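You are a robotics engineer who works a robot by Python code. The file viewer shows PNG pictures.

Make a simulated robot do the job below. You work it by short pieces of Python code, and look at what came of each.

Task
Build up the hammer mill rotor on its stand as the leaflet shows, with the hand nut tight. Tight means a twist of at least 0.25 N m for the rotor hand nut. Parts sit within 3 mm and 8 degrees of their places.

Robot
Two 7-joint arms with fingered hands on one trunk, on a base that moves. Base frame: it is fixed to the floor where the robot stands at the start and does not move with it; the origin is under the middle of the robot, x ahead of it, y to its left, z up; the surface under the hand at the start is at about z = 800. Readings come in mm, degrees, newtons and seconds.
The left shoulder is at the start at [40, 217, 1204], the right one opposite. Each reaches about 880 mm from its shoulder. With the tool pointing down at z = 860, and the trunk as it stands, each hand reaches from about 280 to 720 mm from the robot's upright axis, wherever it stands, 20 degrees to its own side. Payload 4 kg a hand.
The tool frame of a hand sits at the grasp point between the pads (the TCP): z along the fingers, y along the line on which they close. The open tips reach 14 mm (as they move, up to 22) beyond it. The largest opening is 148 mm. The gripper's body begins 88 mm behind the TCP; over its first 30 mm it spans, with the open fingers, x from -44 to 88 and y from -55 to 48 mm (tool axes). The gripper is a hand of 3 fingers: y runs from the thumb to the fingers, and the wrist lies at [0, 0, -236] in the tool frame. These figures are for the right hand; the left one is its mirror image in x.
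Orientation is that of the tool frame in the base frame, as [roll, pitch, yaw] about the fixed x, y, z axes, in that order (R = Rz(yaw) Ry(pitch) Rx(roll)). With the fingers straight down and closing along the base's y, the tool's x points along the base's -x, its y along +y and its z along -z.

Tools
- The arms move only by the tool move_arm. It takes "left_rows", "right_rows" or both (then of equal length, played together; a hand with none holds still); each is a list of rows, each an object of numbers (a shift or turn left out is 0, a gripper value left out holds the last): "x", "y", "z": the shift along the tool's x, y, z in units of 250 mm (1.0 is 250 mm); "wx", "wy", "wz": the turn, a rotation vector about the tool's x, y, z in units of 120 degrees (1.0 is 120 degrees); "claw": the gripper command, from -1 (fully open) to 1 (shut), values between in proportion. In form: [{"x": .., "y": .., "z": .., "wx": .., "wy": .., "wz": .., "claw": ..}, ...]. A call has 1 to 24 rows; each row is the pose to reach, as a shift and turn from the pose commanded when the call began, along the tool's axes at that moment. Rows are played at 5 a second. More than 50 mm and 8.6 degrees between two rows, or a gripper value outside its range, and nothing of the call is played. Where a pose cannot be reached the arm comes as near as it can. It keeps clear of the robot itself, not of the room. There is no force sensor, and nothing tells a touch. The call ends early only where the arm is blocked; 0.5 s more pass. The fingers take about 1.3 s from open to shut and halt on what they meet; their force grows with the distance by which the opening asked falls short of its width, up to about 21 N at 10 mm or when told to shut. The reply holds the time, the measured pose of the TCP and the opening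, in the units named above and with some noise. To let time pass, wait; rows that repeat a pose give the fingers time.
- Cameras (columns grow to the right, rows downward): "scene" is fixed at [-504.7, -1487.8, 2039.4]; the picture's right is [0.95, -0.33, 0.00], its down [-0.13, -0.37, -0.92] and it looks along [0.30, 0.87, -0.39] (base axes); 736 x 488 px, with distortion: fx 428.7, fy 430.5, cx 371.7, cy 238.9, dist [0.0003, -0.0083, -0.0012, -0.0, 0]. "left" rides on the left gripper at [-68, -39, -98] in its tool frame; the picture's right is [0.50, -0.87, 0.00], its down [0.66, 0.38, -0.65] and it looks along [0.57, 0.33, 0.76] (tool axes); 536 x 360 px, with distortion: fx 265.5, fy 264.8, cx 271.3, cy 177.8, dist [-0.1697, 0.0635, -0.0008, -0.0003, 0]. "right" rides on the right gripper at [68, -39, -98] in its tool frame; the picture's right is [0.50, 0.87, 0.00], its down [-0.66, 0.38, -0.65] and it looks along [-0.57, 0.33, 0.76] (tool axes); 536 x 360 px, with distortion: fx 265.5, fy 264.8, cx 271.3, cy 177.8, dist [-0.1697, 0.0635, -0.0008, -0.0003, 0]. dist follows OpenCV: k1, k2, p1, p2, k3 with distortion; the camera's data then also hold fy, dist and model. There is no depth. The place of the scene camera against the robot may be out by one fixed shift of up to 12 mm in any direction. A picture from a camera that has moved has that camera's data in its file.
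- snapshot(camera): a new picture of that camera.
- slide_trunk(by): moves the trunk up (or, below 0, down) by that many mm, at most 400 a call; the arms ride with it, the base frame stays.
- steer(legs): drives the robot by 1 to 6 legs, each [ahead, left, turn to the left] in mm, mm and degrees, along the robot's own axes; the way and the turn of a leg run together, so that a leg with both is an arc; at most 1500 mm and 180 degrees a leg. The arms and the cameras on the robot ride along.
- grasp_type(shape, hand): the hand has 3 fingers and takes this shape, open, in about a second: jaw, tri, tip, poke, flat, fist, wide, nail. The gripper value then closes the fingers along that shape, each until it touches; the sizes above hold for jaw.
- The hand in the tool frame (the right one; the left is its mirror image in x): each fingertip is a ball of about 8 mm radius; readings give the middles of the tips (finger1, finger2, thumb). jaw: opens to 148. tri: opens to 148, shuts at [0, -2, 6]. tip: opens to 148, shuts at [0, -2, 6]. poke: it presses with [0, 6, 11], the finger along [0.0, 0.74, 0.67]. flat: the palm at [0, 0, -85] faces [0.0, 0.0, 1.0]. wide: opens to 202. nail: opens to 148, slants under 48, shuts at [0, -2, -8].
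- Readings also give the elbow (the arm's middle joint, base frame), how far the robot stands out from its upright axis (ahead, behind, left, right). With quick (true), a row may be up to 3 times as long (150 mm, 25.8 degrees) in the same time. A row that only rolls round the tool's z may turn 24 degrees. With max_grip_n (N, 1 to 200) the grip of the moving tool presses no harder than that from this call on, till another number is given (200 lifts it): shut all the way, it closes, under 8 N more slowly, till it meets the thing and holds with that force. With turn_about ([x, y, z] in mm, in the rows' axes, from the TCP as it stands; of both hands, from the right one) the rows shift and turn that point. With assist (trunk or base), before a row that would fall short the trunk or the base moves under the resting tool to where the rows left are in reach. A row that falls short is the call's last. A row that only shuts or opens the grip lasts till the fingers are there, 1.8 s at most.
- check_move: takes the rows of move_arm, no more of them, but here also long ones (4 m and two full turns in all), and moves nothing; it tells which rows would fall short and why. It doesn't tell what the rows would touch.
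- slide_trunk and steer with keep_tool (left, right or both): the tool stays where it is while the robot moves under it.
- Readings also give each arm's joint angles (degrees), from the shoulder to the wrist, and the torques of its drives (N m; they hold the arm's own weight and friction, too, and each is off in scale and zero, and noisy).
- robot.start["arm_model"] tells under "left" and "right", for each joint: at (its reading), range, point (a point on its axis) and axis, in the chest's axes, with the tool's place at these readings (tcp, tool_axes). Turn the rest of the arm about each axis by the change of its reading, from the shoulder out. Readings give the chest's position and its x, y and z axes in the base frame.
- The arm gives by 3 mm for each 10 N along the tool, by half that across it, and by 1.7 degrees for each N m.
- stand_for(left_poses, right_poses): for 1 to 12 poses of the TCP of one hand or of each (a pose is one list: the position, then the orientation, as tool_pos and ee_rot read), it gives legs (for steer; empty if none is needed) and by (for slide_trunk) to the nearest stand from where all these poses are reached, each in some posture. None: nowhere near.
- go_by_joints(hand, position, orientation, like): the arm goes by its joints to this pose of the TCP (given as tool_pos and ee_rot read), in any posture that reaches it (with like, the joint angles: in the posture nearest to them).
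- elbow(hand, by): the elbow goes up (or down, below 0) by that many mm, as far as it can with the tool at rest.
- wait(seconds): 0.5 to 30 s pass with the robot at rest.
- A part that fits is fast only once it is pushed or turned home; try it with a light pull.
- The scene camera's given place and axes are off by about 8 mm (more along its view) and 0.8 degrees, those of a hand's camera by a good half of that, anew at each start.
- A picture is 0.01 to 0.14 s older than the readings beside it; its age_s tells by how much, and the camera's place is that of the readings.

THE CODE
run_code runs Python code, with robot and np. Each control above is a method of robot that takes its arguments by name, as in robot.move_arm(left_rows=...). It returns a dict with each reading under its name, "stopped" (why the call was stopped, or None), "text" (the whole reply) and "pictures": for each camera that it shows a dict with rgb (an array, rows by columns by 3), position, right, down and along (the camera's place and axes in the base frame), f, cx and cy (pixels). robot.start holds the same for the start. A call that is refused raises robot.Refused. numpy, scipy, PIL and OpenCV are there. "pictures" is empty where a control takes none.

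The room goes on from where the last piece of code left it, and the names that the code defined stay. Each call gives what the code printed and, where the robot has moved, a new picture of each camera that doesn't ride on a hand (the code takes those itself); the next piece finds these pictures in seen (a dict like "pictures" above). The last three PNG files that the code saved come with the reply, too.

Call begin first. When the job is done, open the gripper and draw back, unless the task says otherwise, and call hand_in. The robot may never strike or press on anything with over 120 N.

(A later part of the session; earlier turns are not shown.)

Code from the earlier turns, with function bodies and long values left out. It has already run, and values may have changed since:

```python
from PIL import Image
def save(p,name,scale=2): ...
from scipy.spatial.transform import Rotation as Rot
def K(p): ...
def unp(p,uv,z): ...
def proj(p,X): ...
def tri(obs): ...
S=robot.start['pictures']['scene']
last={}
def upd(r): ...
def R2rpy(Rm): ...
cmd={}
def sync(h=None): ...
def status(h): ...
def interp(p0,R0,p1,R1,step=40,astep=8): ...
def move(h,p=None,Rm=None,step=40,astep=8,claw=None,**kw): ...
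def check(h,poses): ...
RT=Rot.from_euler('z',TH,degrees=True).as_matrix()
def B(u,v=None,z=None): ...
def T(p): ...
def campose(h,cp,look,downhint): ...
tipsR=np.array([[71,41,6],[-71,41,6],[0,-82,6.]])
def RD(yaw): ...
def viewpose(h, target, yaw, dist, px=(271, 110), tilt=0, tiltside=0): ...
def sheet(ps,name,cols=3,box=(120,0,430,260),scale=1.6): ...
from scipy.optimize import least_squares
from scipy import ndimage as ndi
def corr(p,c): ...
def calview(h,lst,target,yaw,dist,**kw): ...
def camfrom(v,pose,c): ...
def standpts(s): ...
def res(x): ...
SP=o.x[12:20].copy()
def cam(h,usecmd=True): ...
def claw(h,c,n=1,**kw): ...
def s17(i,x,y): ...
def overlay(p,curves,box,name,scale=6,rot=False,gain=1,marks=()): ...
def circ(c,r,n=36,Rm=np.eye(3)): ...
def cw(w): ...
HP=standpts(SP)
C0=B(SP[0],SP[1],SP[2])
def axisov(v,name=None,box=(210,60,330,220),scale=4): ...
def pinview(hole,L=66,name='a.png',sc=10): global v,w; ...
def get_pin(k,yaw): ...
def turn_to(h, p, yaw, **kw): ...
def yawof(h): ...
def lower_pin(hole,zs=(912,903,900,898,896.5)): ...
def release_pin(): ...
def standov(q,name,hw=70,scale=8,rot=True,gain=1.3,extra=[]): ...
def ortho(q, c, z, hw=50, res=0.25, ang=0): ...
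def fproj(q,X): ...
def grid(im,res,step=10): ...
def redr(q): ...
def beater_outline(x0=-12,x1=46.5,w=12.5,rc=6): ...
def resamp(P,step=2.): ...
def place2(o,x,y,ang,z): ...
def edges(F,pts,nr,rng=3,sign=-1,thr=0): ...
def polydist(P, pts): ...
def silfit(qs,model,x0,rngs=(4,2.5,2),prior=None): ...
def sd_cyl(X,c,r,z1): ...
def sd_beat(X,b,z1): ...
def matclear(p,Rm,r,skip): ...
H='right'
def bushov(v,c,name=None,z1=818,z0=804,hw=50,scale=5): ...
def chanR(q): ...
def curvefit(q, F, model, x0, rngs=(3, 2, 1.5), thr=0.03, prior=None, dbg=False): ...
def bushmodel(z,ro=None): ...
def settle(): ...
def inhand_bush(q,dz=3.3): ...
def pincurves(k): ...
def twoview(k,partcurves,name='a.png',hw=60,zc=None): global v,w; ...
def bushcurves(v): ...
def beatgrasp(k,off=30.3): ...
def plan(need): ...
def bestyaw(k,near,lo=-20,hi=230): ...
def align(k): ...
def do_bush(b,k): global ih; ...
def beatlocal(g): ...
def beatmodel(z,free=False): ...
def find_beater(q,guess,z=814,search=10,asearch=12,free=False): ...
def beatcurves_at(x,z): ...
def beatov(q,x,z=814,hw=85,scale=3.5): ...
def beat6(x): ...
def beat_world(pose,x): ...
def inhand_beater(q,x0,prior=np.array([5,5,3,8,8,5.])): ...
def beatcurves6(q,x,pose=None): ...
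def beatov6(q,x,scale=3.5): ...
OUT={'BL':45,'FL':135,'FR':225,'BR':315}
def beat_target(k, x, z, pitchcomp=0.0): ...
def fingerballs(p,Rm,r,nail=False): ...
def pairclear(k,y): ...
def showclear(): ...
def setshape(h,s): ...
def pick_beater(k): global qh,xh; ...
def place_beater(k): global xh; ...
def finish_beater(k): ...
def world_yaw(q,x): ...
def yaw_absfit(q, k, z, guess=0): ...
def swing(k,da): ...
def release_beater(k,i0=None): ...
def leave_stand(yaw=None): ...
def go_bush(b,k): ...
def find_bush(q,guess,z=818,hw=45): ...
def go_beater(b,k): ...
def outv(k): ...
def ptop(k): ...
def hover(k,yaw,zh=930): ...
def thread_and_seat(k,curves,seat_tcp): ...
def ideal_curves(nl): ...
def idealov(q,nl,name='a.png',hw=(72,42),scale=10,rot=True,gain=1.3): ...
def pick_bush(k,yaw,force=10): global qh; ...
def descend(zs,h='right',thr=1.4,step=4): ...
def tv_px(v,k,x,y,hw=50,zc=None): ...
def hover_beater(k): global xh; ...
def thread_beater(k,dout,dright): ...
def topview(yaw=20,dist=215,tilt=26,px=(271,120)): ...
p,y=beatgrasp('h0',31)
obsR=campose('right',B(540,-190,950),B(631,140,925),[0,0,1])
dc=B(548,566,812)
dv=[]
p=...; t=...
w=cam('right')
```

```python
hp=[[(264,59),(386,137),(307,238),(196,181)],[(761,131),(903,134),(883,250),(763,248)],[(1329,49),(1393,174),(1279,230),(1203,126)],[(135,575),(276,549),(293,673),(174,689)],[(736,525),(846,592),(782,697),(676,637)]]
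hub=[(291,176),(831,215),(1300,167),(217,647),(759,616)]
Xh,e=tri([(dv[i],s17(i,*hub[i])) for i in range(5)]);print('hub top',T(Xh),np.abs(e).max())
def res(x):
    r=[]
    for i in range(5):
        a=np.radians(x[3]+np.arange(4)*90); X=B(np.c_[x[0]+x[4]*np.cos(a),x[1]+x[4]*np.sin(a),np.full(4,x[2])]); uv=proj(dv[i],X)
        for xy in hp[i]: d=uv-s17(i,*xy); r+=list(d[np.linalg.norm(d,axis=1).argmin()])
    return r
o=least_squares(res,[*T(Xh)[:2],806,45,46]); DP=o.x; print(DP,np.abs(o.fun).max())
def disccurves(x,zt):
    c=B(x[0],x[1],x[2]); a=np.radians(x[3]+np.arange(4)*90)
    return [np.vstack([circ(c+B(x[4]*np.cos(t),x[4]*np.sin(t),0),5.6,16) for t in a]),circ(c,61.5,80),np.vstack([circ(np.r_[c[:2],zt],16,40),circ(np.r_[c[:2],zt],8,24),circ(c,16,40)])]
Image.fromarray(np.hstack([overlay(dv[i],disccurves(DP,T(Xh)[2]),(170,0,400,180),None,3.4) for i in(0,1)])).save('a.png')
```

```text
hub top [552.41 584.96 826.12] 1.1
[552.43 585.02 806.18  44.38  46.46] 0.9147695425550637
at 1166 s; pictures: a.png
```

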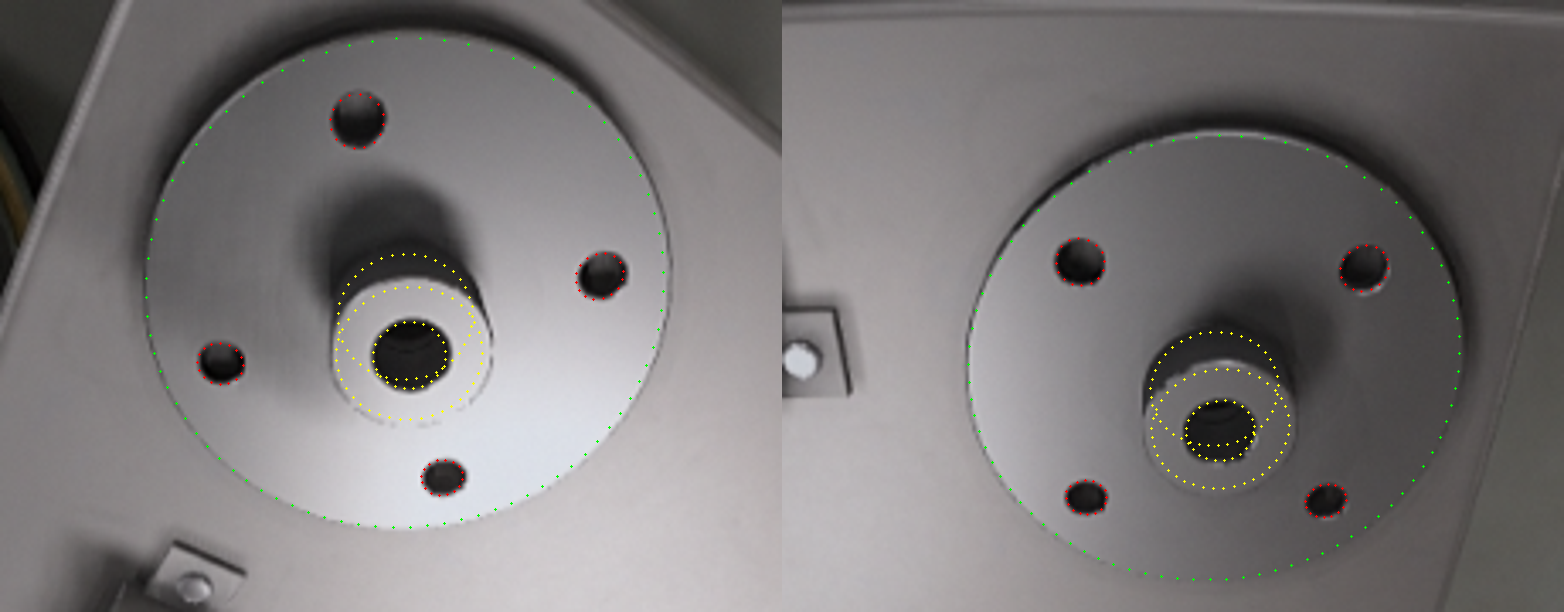

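```python
H='left'; dcen=B(DP[0],DP[1],0)
move(H,np.r_[dcen[:2],930],RD(100)); turn_to(H,np.r_[dcen[:2],900],165); setshape(H,'tri'); claw(H,cw(50))
move(H,np.r_[dcen[:2],850],step=20); settle(); q=cam(H); print(T(q['tool'][0])); i0=overlay(q,disccurves(DP,826),(150,10,400,250),None,2.2)
move(H,np.r_[dcen[:2]-.7*(q['tool'][0]-cmd[H][0])[:2],832],step=8); print(descend([828,825,823.3],h=H))
q1=cam(H); i1=overlay(q1,disccurves(DP,826),(150,10,400,250),None,2.2); t0=np.array(last['left_joint torques'])
claw(H,cw(40)); claw(H,1,max_grip_n=200); settle(); q2=cam(H); print(last['left_opening'],last['left_fingertips'],T(q2['tool'][0]))
move(H,cmd[H][0]+[0,0,10],step=3); move(H,cmd[H][0]+[0,0,10],step=5); settle(); qh=cam(H); print(last['left_opening'],last['left_fingertips'],T(qh['tool'][0]),np.array(last['left_joint torques'])-t0)
dz=qh['tool'][0]-q2['tool'][0]; x=DP.copy(); x[:3]+=T(dz)
i2=overlay(qh,disccurves(x,x[2]+20),(150,10,400,250),None,2.2)
Image.fromarray(np.hstack([i0,i1,i2])).save('a.png')
```

```text
[552.18 585.57 849.45]
(828.0 -0.9 0.0) (825.0 -0.9 0.2) (823.3 0.3 -1.7) 
None
32.2 [[-20.1, 12.5, 5.3], [18.0, 11.2, 5.6], [0.2, -22.6, 5.0]] [553.18 584.66 822.19]
32.3 [[-21.0, 11.8, 4.8], [18.2, 10.2, 5.3], [0.2, -22.6, 5.0]] [553.02 584.57 842.85] [ 3.23  1.14  3.6  -0.37 -0.06  0.1  -0.01]
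at 1185 s; pictures: scene, a.png
```

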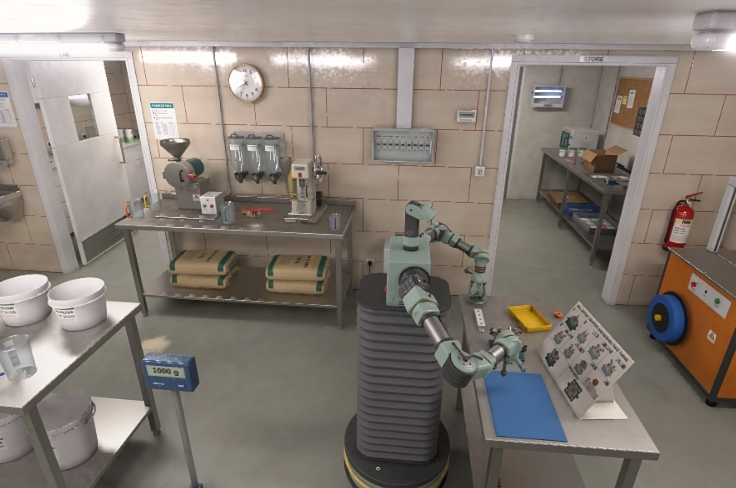

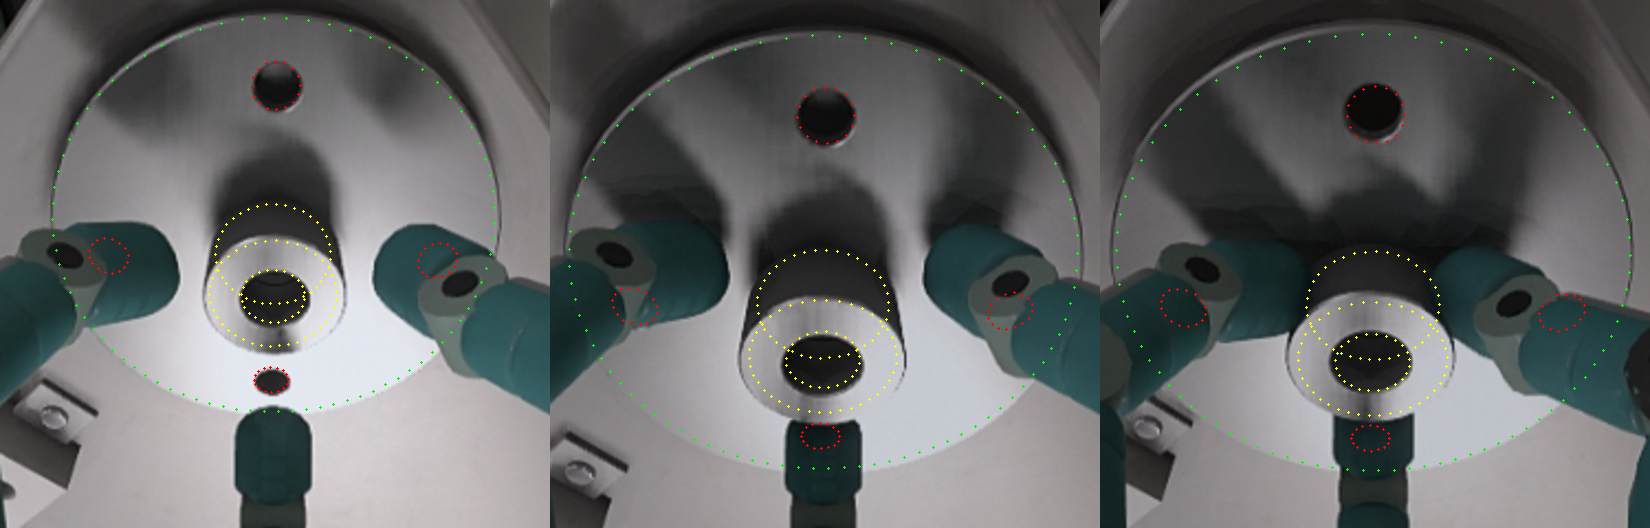

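```python
def fit6(q,P3,N3,c0,R0,prior,rngs=(4,2.5,1.5),thr=.025):
    F=np.log(ndi.gaussian_filter(q['rgb'].astype(float).mean(2),.6)+15); a=ndi.gaussian_filter(q['rgb'].astype(float),(1,1,0)); teal=ndi.binary_dilation(a[...,1]>1.3*a[...,0]+2,iterations=4)
    x=np.zeros(6); pose=lambda x:(c0+x[:3],Rot.from_rotvec(np.radians(x[3:])).as_matrix()@R0)
    for rg in rngs:
        c,Rb=pose(x); X=c+P3@Rb.T; p=fproj(q,X); t=fproj(q,X+np.cross([0,0,1.],N3)@Rb.T*.1)-p; n=np.c_[t[:,1],-t[:,0]]; n/=np.linalg.norm(n,axis=1,keepdims=True)
        e,ok=edges(F,p,n,rg,0,thr); ok&=~teal[np.clip(p[:,1].astype(int),0,359),np.clip(p[:,0].astype(int),0,535)]
        def f(x_):
            c,Rb=pose(x_); return np.r_[((fproj(q,c+P3[ok]@Rb.T)-e[ok])*n[ok]).sum(1),x_/prior*.5]
        o=least_squares(f,x,loss='soft_l1',f_scale=.3); x=o.x
    return pose(x),x,int((np.abs(o.fun[:-6])<.7).sum())
def discpts(Rb=62.3):
    Ps=[];Ns=[]
    def add(c,r,n): u=circ([0,0,0],1,n); Ps.append(np.array(c)+u*r); Ns.append(u)
    add([0,0,0],Rb,120); add([0,0,20],18,48); add([0,0,20],8.7,40)
    for a in np.radians(np.arange(4)*90): add([46.3*np.cos(a),46.3*np.sin(a),0],5.6,30)
    return np.vstack(Ps),np.vstack(Ns)
DPt,DNt=discpts(); Rd0=RT@Rot.from_euler('z',DP[3],degrees=True).as_matrix(); cd0=B(*DP[:3])
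pr=np.array([3,3,2,3,3,3.])
for qq in(q,q1,q2): print(fit6(qq,DPt,DNt,cd0,Rd0,pr)[1:])
(cd,Rd),x,n=fit6(qh,DPt,DNt,cd0+dz,Rd0,pr); print(x,n)
tp,Rt=qh['tool']; dh=(Rt.T@(cd-tp),Rt.T@Rd); print(dh[0])
def disc_in(q,dh_): tp,Rt=q['tool']; return tp+Rt@dh_[0],Rt@dh_[1]
def refit_disc(q,dh_):
    (cd,Rd),x,n=fit6(q,DPt,DNt,*disc_in(q,dh_),pr); tp,Rt=q['tool']; print('refit',x,n); return (Rt.T@(cd-tp),Rt.T@Rd)
move(H,np.r_[cmd[H][0][:2],900],step=15); move(H,B(580,430,985),step=20); move(H,np.r_[C0[:2],985],step=20); settle()
v=cam(H); dh2=refit_disc(v,dh); print(dh2[0],last['left_opening']); w=cam('right')
def discov(q,dh_,pose_from,box,scale,rot=False):
    c,Rd=disc_in(pose_from,dh_); return overlay(q,[np.vstack([circ(np.r_[HP[k][:2],908.5],3,12) for k in OUT]+[circ(np.r_[C0[:2],938],5,14),circ(np.r_[C0[:2],921],8,20)]),c+DPt@Rd.T,circ(c-Rd[:,2]*6,62.3,100,Rd)],box,None,scale,rot,gain=1.2)
def discviews(dh_,name='a.png'):
    global v,w
    v=cam(H); w=cam('right'); c=np.round(proj(w,np.r_[C0[:2],925])).astype(int)
    Image.fromarray(np.hstack([discov(v,dh_,v,(195,10,355,210),4),discov(w,dh_,v,(c[0]-62,c[1]-50,c[0]+62,c[1]+50),8,True)])).save(name)
discviews(dh2)
```

```text
(array([ 0.23,  0.52,  1.45,  0.39, -0.5 ,  0.07]), 222)
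(array([-0.26,  0.4 ,  2.01,  0.31, -0.08,  0.1 ]), 185)
(array([-0.81,  0.74,  1.53,  0.28, -0.26,  0.07]), 176)
[-0.83  0.87  0.97 -0.08 -0.18  0.19] 182
[-2.01 -0.38 15.04]
refit [ 0.42  0.31 -0.26 -1.34 -0.32 -0.28] 156
[-1.88 -0.89 15.3 ] 31.9
at 1194 s; pictures: scene, a.png
```

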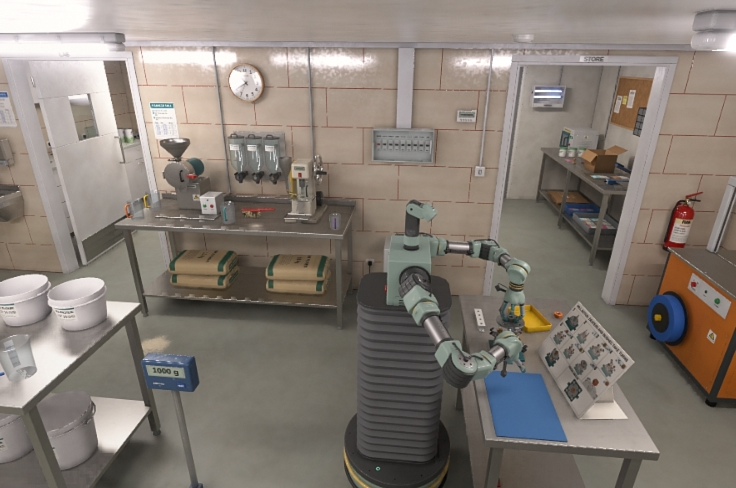

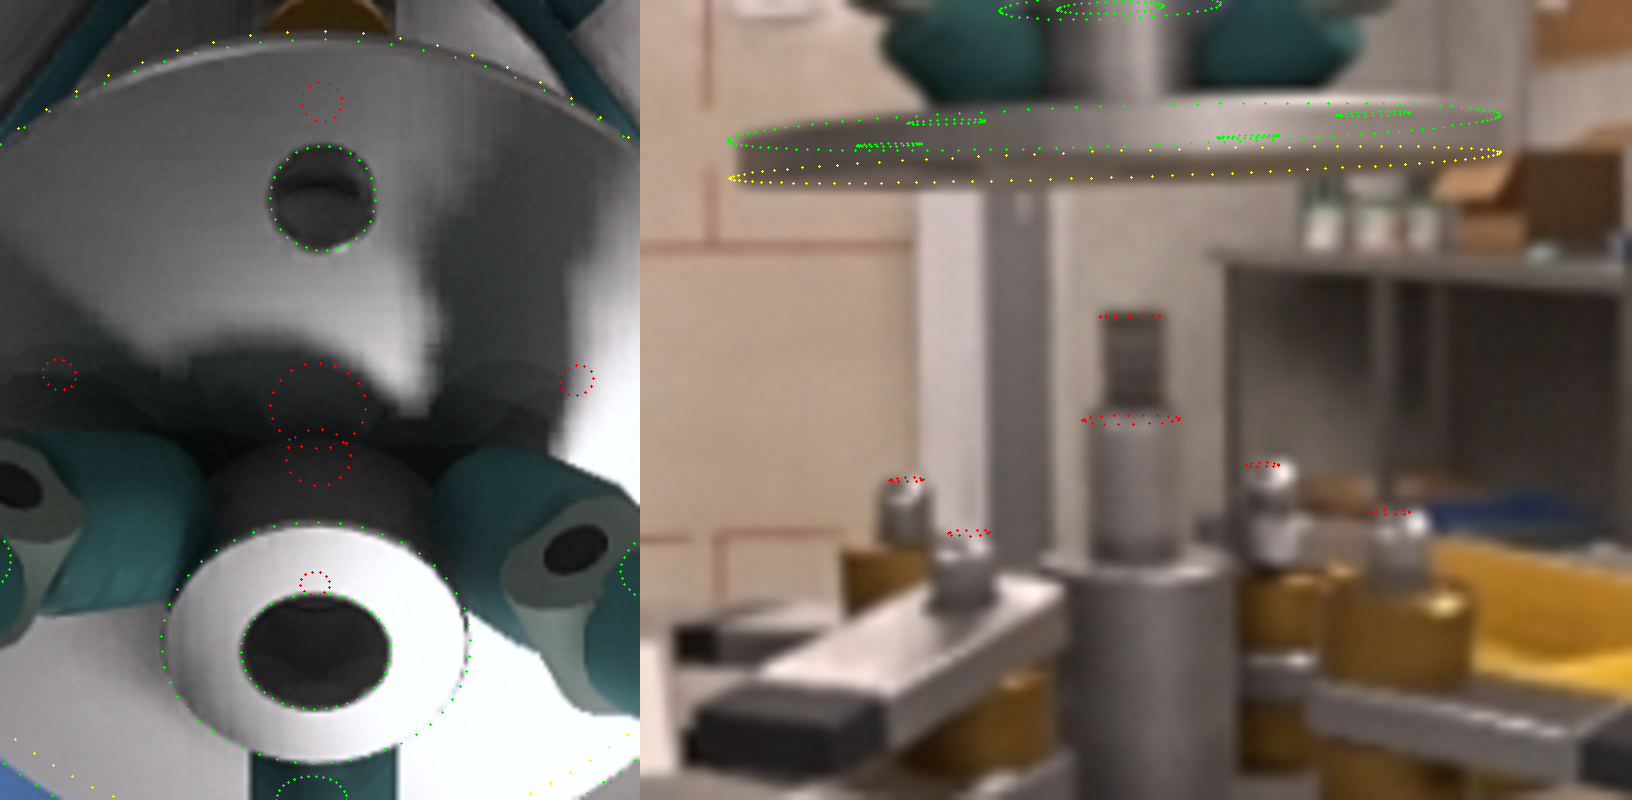

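```python
tp,Rt=v['tool']; cd,Rd=disc_in(v,dh2); cd=cd+np.array([.3,-.4,-1.5]); dh3=(Rt.T@(cd-tp),dh2[1])
print(T(cd),Rot.from_matrix(RT.T@Rd).as_euler('ZYX',degrees=True),Rot.from_matrix(RT.T@disc_in(v,dh)[1]).as_euler('ZYX',degrees=True))
Rmean=Rot.from_matrix([dh[1],dh2[1],dh2[1]]).mean().as_matrix(); dh3=(dh3[0],Rmean)
Rwant=RT@Rot.from_euler('z',45+SP[3],degrees=True).as_matrix(); Rm=Rwant@dh3[1].T
p=np.r_[C0[:2],948]-Rm@dh3[0]
move(H,p+[0,0,12],Rm); move(H,p,step=6); settle(); print(T(cam(H)['tool'][0])-T(p))
print(descend([p[2]-5,p[2]-10,p[2]-15],h=H)); discviews(dh3); refit_disc(v,dh3);
```

```text
[630.02 140.65 966.99] [44.25 -0.09 -1.4 ] [44.53 -0.25 -0.02]
[ 0.32  0.76 -0.56]
(959.8 -0.3 0.0) (954.8 -0.9 -0.2) (949.8 -0.7 -0.3) 
None
refit [-0.45  0.04  1.36 -0.94  0.3  -0.38] 154
at 1200 s; pictures: scene, a.png
```

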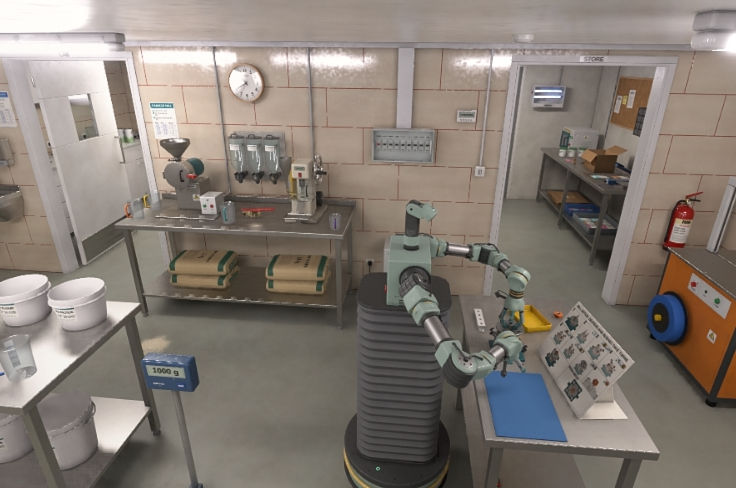

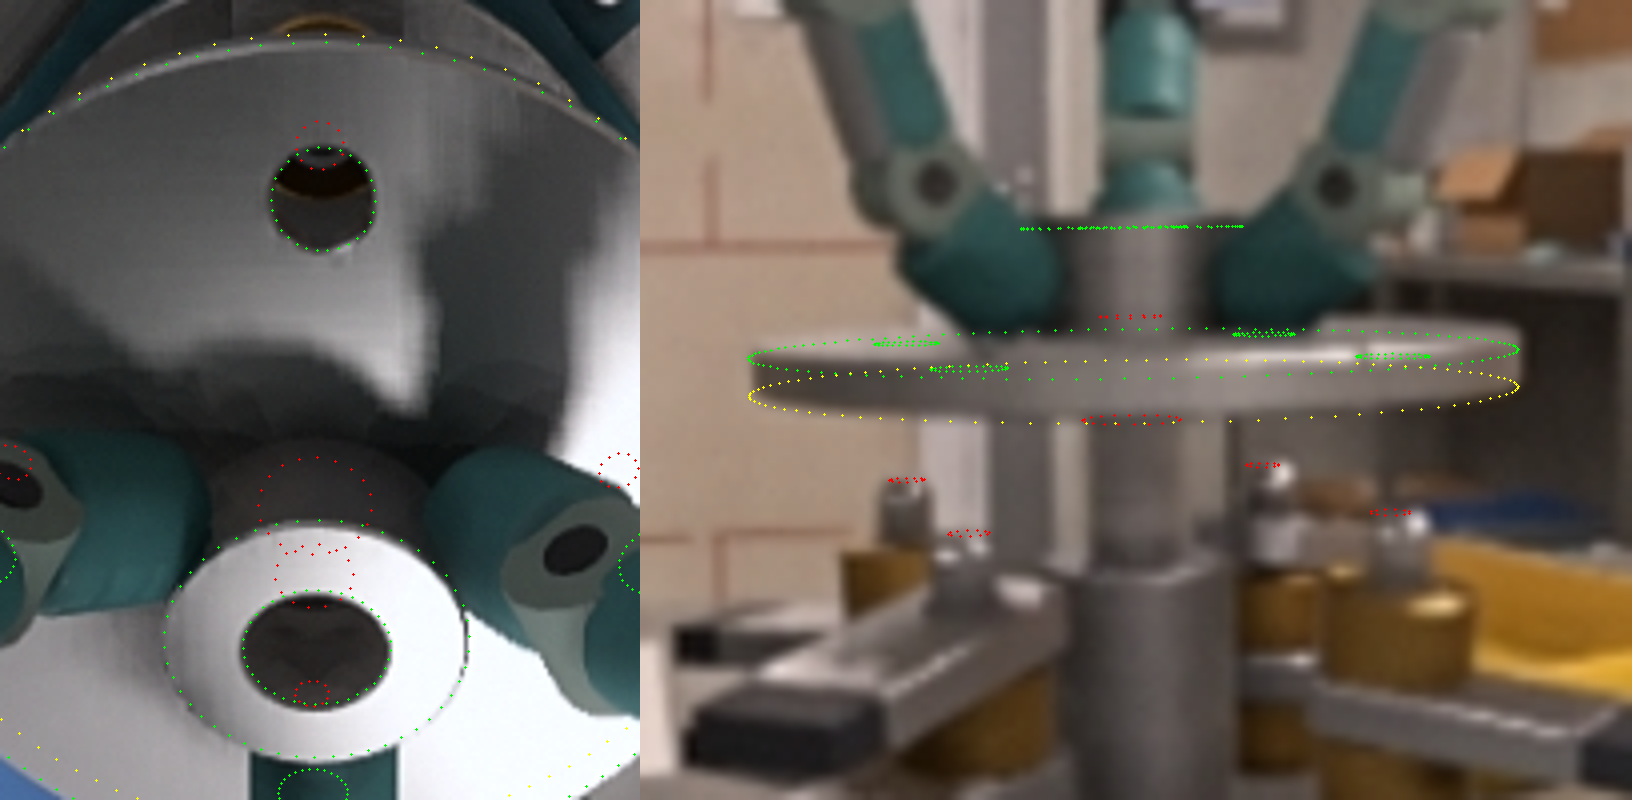

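```python
print(descend([946,943,940,937,934,932],h=H,thr=2.0)); discviews(dh3); refit_disc(v,dh3);
```

```text
(946.0 -1.3 0.0) (943.0 -0.9 0.2) (940.0 -1.1 0.1) (937.0 -2.1 -0.6) (934.0 -1.1 -0.4) (932.0 -1.3 0.2) 
None
refit [-0.41 -0.04  0.89  0.61 -1.09 -0.42] 142
at 1207 s; pictures: scene, a.png
```

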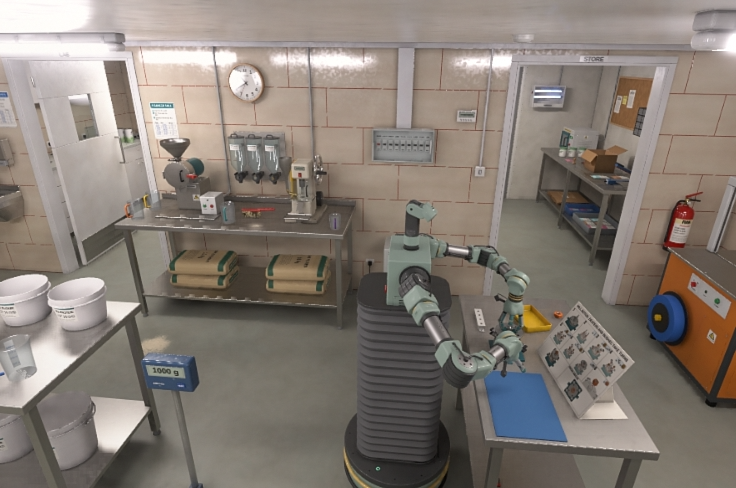

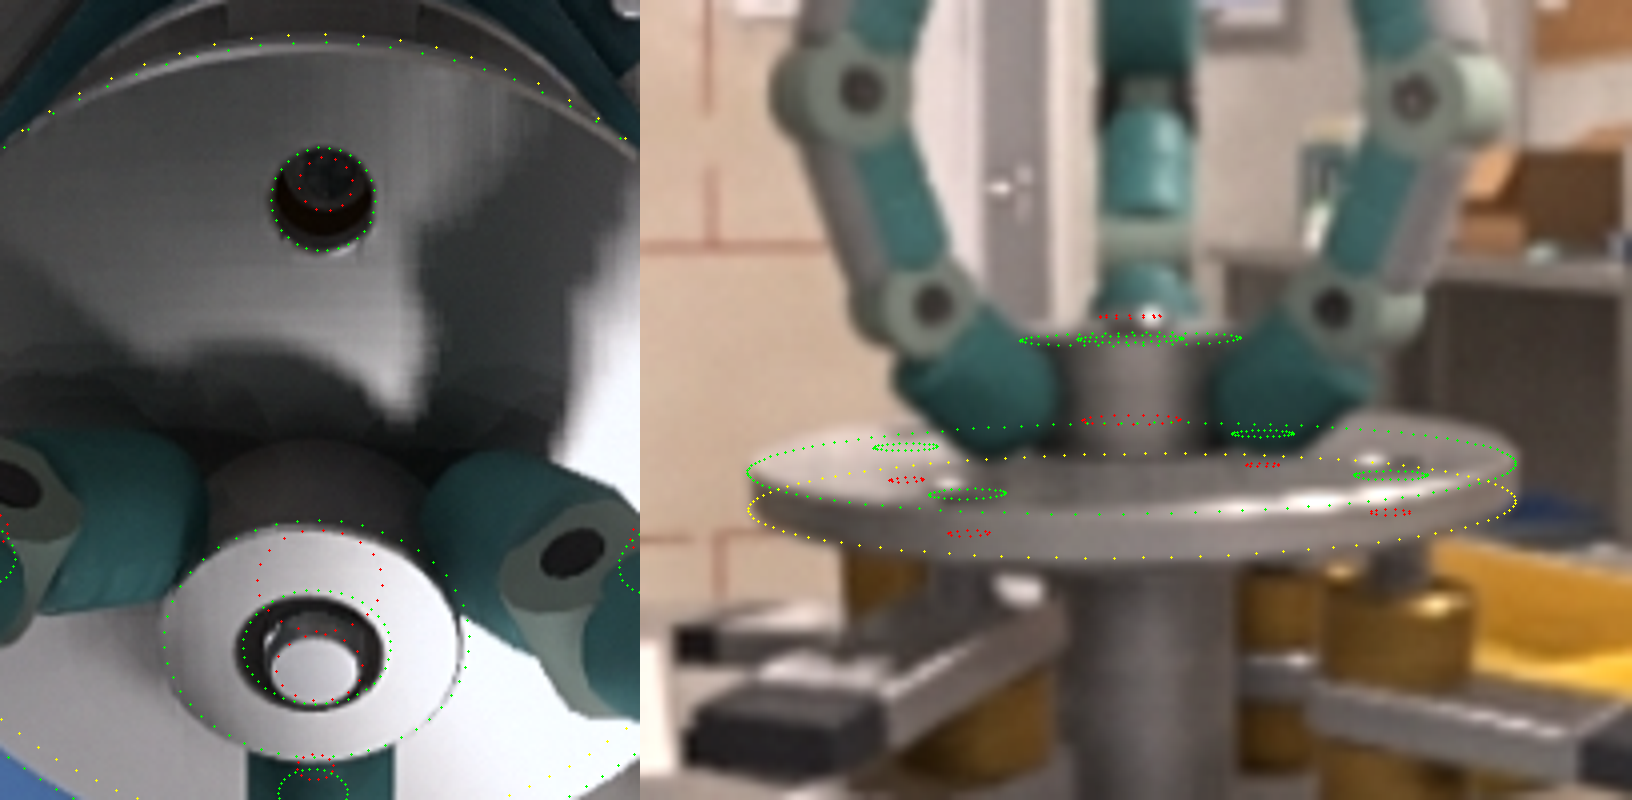

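```python
print(descend([931.5,930,928.5,927,925.5,924],h=H,thr=2.5)); discviews(dh3); refit_disc(v,dh3);
```

```text
(931.5 -0.7 0.0) (930.0 1.0 -0.9) (928.5 1.0 -0.5) (927.0 -0.9 -0.1) (925.5 0.6 -0.1) (924.0 -1.3 -0.1) 
None
refit [-0.45 -0.04  0.81  0.72 -1.07 -0.06] 131
at 1213 s; pictures: scene, a.png
```

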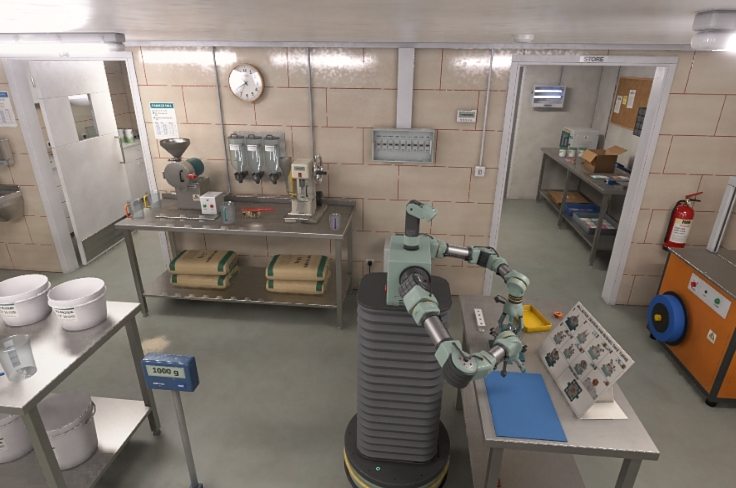

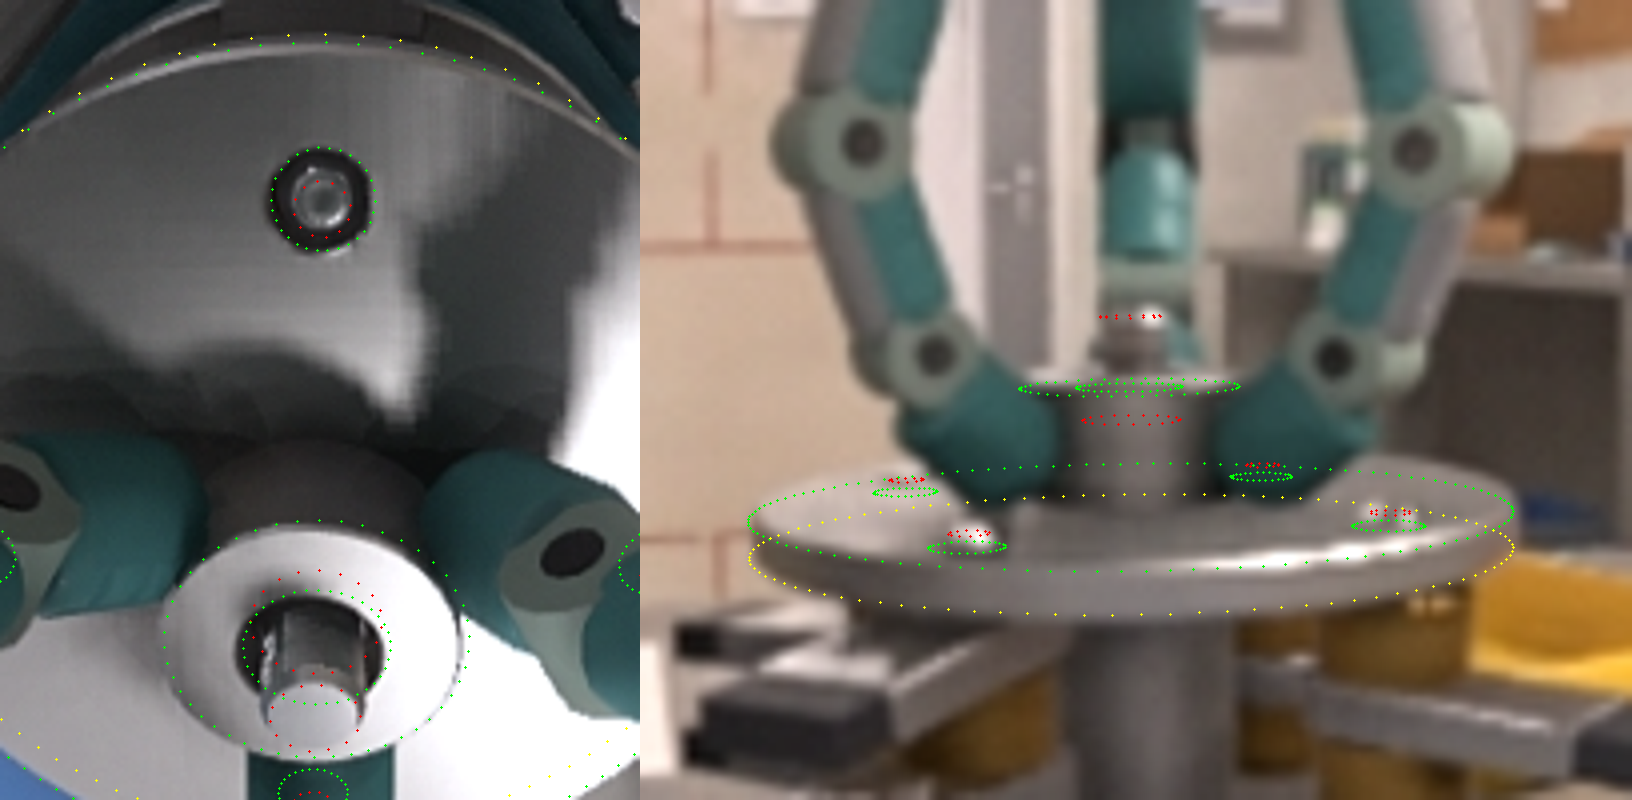

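```python
print(descend([923,921.5,920,918.5,917.5],h=H,thr=5.5)); v=cam(H,False); print(T(v['tool'][0]))
claw(H,cw(36)); claw(H,cw(50)); move(H,cmd[H][0]+[0,0,15],step=5); move(H,np.r_[cmd[H][0][:2],985]); settle()
v=cam(H); w=cam('right')
(cd,Rd),x,n=fit6(v,DPt,DNt,np.r_[C0[:2],903],Rwant,pr); print(x,n)
i0=overlay(v,[np.r_[C0[:2],903]+DPt@Rwant.T],(130,0,420,260),None,3)
c=np.round(proj(w,C0+[0,0,35])).astype(int); i1=overlay(w,ideal_curves(dict(FR=4,BL=4,FL=4,BR=4))[:1]+[circ(np.r_[C0[:2],903],62.3,80),circ(np.r_[C0[:2],897],62.3,80),circ(np.r_[C0[:2],923],18,30)],(c[0]-80,c[1]-50,c[0]+80,c[1]+50),'b.png',9,True,1.1)
Image.fromarray(i0).save('a.png')
```

```text
(923.0 -0.3 0.0) (921.5 -0.2 -1.3) (920.0 1.1 -3.0) (918.5 1.4 -6.1) contact
918.5
[632.67 137.85 919.92]
[ 0.47 -0.35  1.04  0.48 -0.11  0.09] 244
at 1222 s; pictures: scene, b.png, a.png
```

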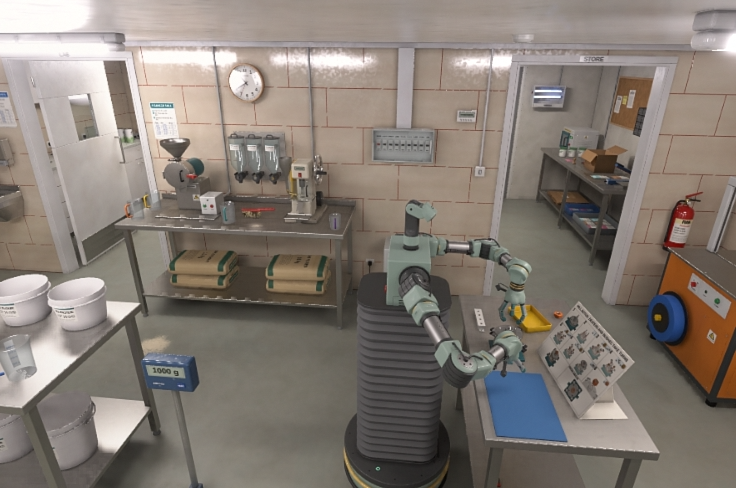

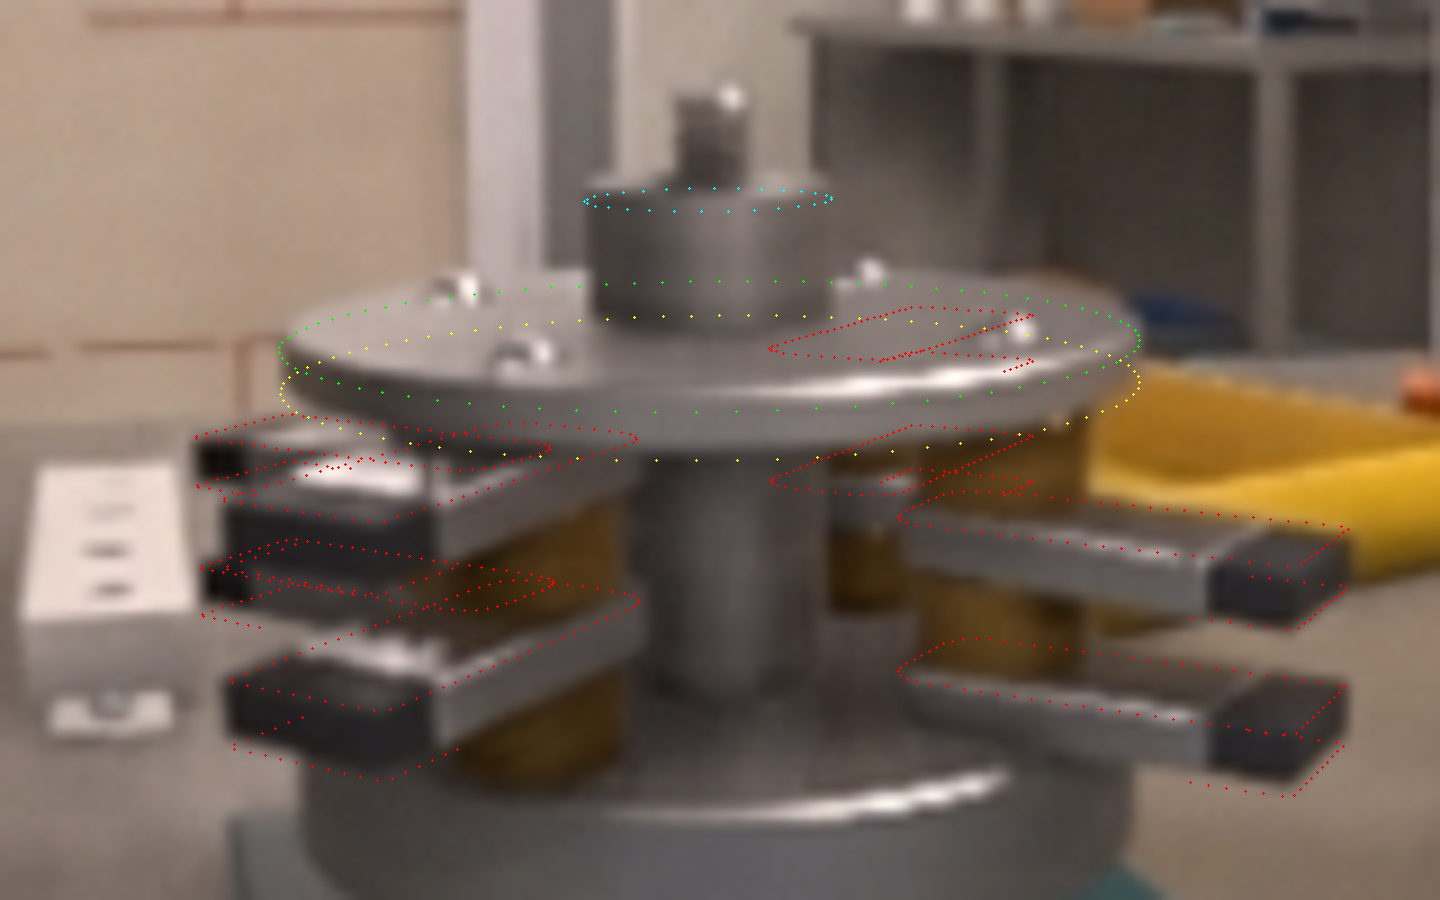

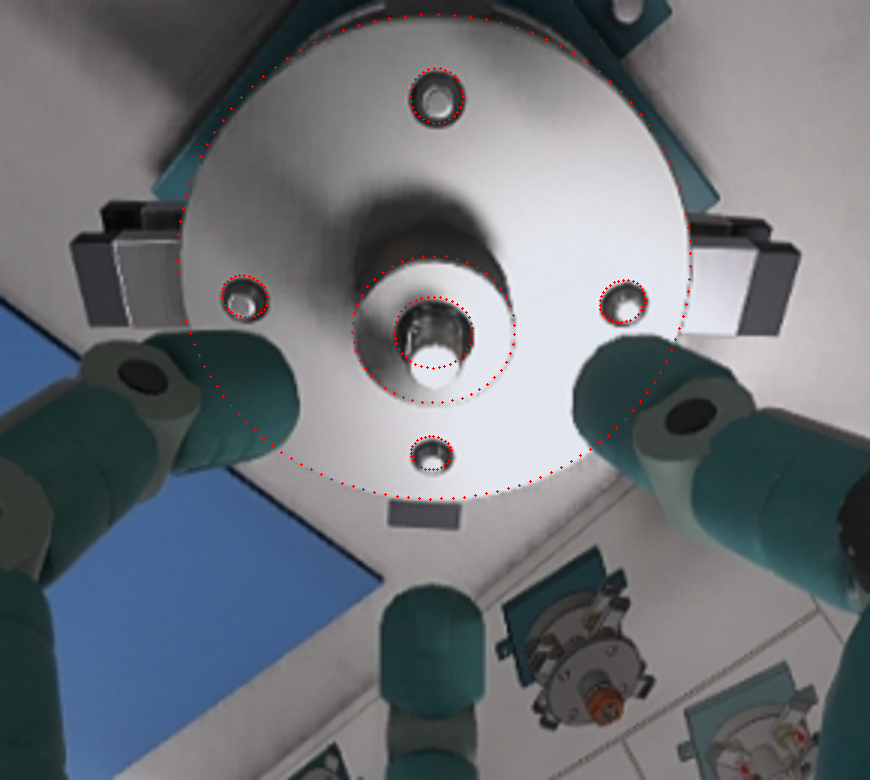

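```python
for n,uv,z in(('dehumid',(410,316),0),('backtable leg',(339,329),0),('scale foot',(195,487),0),('bench leg far left',(459,409),0),('wall',(470,297),0)): print(n,T(unp(S,uv,z)))
nutp=B(955,457,825)
for y in(60,120,180):
    print(y,robot.stand_for(left_poses=[list(nutp)+list(R2rpy(RD(y))),list(nutp+[0,0,130])+list(R2rpy(RD(y)))])['text'])
```

```text
dehumid [ 189.52 1605.68    0.  ]
backtable leg [-388.61 1357.9     0.  ]
scale foot [-901.81 -108.1     0.  ]
bench leg far left [510.89 566.18   0.  ]
wall [ 742.01 1977.89    0.  ]
60 legs: [[75.0, 225.0, 0.0], [0.0, 0.0, -60.0]]
by: -200.0
120 legs: [[75.0, 225.0, 0.0], [0.0, 0.0, -60.0]]
by: -200.0
180 legs: [[75.0, 225.0, 0.0], [0.0, 0.0, -60.0]]
by: -200.0
at 1222 s; pictures: scene
```

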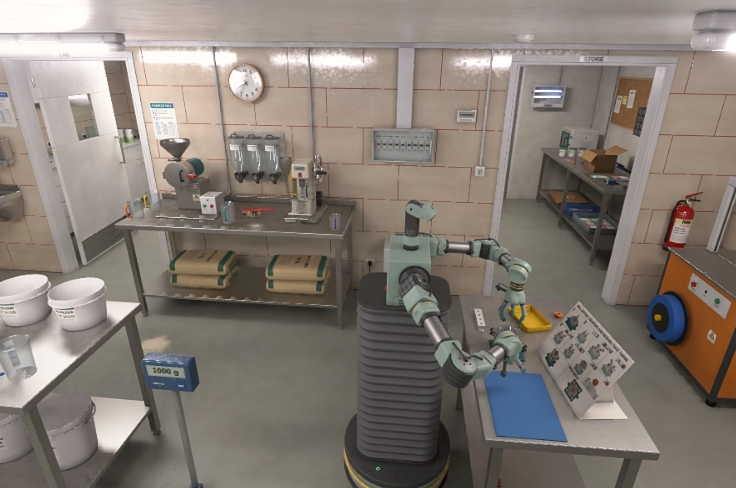

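```python
move('right',cmd['right'][0]+B(-30,-30,60)); move('right',B(490,-140,1080),RD(60)); status('right')
move('left',np.r_[cmd['left'][0][:2],1030]); move('left',B(480,430,1080),RD(140)); status('left')
home=np.array(last['robot x, y, heading']); print(home,T(np.r_[home[:2],0]))
r=upd(robot.steer(legs=[[5,340,0]])); print(r['stopped'],T(np.r_[r['robot x, y, heading'][:2],0]),r['robot x, y, heading'])
r=upd(robot.steer(legs=[[0,0,-70]])); print(r['stopped'],T(np.r_[r['robot x, y, heading'][:2],0]),r['robot x, y, heading']); sync(); print(T(cmd['left'][0]),T(cmd['right'][0]),yawof('left'))
```

```text
right pos [ 388.8 -329.9 1079.8] rot [ 179.7    0.2 -144.5] open 147.7 stopped None t 1225.9 q [  94.3   57.2  -77.   134.1 -120.1  124.5   64.8]
left pos [ 614.3  194.3 1076.6] rot [180.    0.  -64.3] open 50.2 stopped None t 1229.3 q [  98.4   71.4  -82.5  133.2 -120.4  123.3   70.5]
[174.2  40.6 -24.6] [141.87 108.94   0.  ]
None [143.02 447.23   0.  ] [315.0, 348.2, -24.5]
None [141.88 441.77   0.  ] [311.7, 343.7, -94.8]
[ 563.86  235.79 1078.2 ] [  30.57   34.51 1080.3 ] 69.70000000000002
at 1236 s; pictures: scene
```

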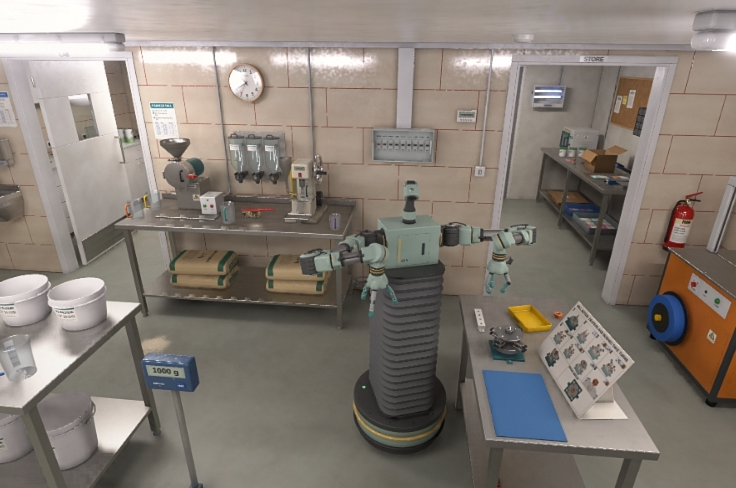

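```python
claw('left',-1)
nc=B(958,460,812)
for y in(70,130,190): print(y,check('left',[(B(760,440,1030),RD((70+y)/2)),(nc+[0,0,110],RD(y)),(nc+[0,0,8],RD(y))])[:260])
```

```text
70 every row is in reach
left fingertips at the last pose, as now bent (base frame): [[1080.0, 101.0, 812.0], [980.0, 0.0, 812.0], [1118.0, -36.0, 812.0]]
130 every row is in reach
left fingertips at the last pose, as now bent (base frame): [[1001.0, 79.0, 812.0], [1039.0, -58.0, 812.0], [1138.0, 44.0, 812.0]]
190 every row is in reach
left fingertips at the last pose, as now bent (base frame): [[980.0, 0.0, 812.0], [1118.0, -36.0, 812.0], [1080.0, 101.0, 812.0]]
at 1238 s; pictures: scene
```

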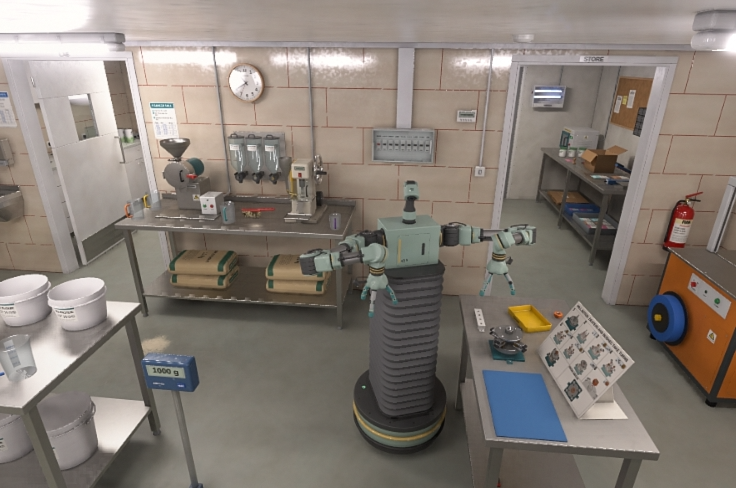

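```python
move('left',B(760,440,1030),RD(110)); nv=[]
for yaw,dist,px,tl in[(150,200,(271,120),0),(210,190,(271,130),0),(210,190,(271,170),-22),(90,190,(271,130),0),(30,190,(271,130),0),(150,170,(271,120),22)]:
    p,Rm=viewpose('left',nc,yaw,dist,px=px,tilt=tl); zmin=(p+tipsR@Rm.T)[:,2].min(); p[2]+=max(0,872-zmin)
    t=check('left',interp(*cmd['left'],p,Rm,200,30))
    if not t.startswith('every'): print('skip',yaw,t[:150]); continue
    move('left',p,Rm); settle(); status('left'); nv.append(cam('left'))
def orangec(q):
    a=q['rgb'].astype(float); m=(a[...,0]>1.7*a[...,1])&(a[...,0]>2.2*a[...,2])&(a[...,0]>50); l,n=ndi.label(m); i=np.argmax(np.bincount(l.ravel())[1:])+1; yy,xx=np.nonzero(l==i); return np.array([(xx.min()+xx.max())/2,(yy.min()+yy.max())/2])
nb=[np.round(orangec(q)).astype(int)-40 for q in nv]; print(nb)
ims=[np.array(Image.fromarray(q['rgb']).crop((b[0],b[1],b[0]+80,b[1]+80)).resize((480,480),Image.BICUBIC)) for q,b in zip(nv,nb)]
while len(ims)<6: ims.append(ims[0]*0)
Image.fromarray(np.vstack([np.hstack(ims[:3]),np.hstack(ims[3:])])).save('a.png'); save(nv[0],'b.png',1.6)
```

```text
left pos [1057.9   37.5  887.1] rot [179.6   0.3 -54.3] open 147.0 stopped None t 1242.9 q [  92.1   93.4 -115.3   58.6 -101.1   83.4   69.6]
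left pos [1042.    29.8  875.6] rot [-179.9    0.     5.5] open 147.0 stopped None t 1245.4 q [  87.6   93.2 -113.    62.8 -100.5   79.9  135.1]
left pos [1007.9   45.8  890.6] rot [168.6 -18.9   7.6] open 147.0 stopped None t 1247.8 q [  93.7  108.9 -113.2  101.5 -138.3   74.   172.6]
left pos [1074.6   31.   876.1] rot [ 179.8    0.1 -114.5] open 147.0 stopped None t 1252.1 q [  75.9   88.7 -105.7   49.2  -92.5   80.1    4.2]
left pos [1075.7   12.6  877.7] rot [ 179.7   -0.2 -174.5] open 147.0 stopped None t 1254.7 q [  73.6   85.4 -102.7   44.2  -92.6   82.1  -57.9]
skip 150 left hand would fall short: row 5 (row 5: the arm is stretched; short by 5.0 mm and 16.0 degrees; no clear posture reaches the last pose from here; it
[array([250,  76]), array([329, 261]), array([341, 176]), array([238,  84]), array([224,  86])]
at 1255 s; pictures: scene, a.png, b.png
```

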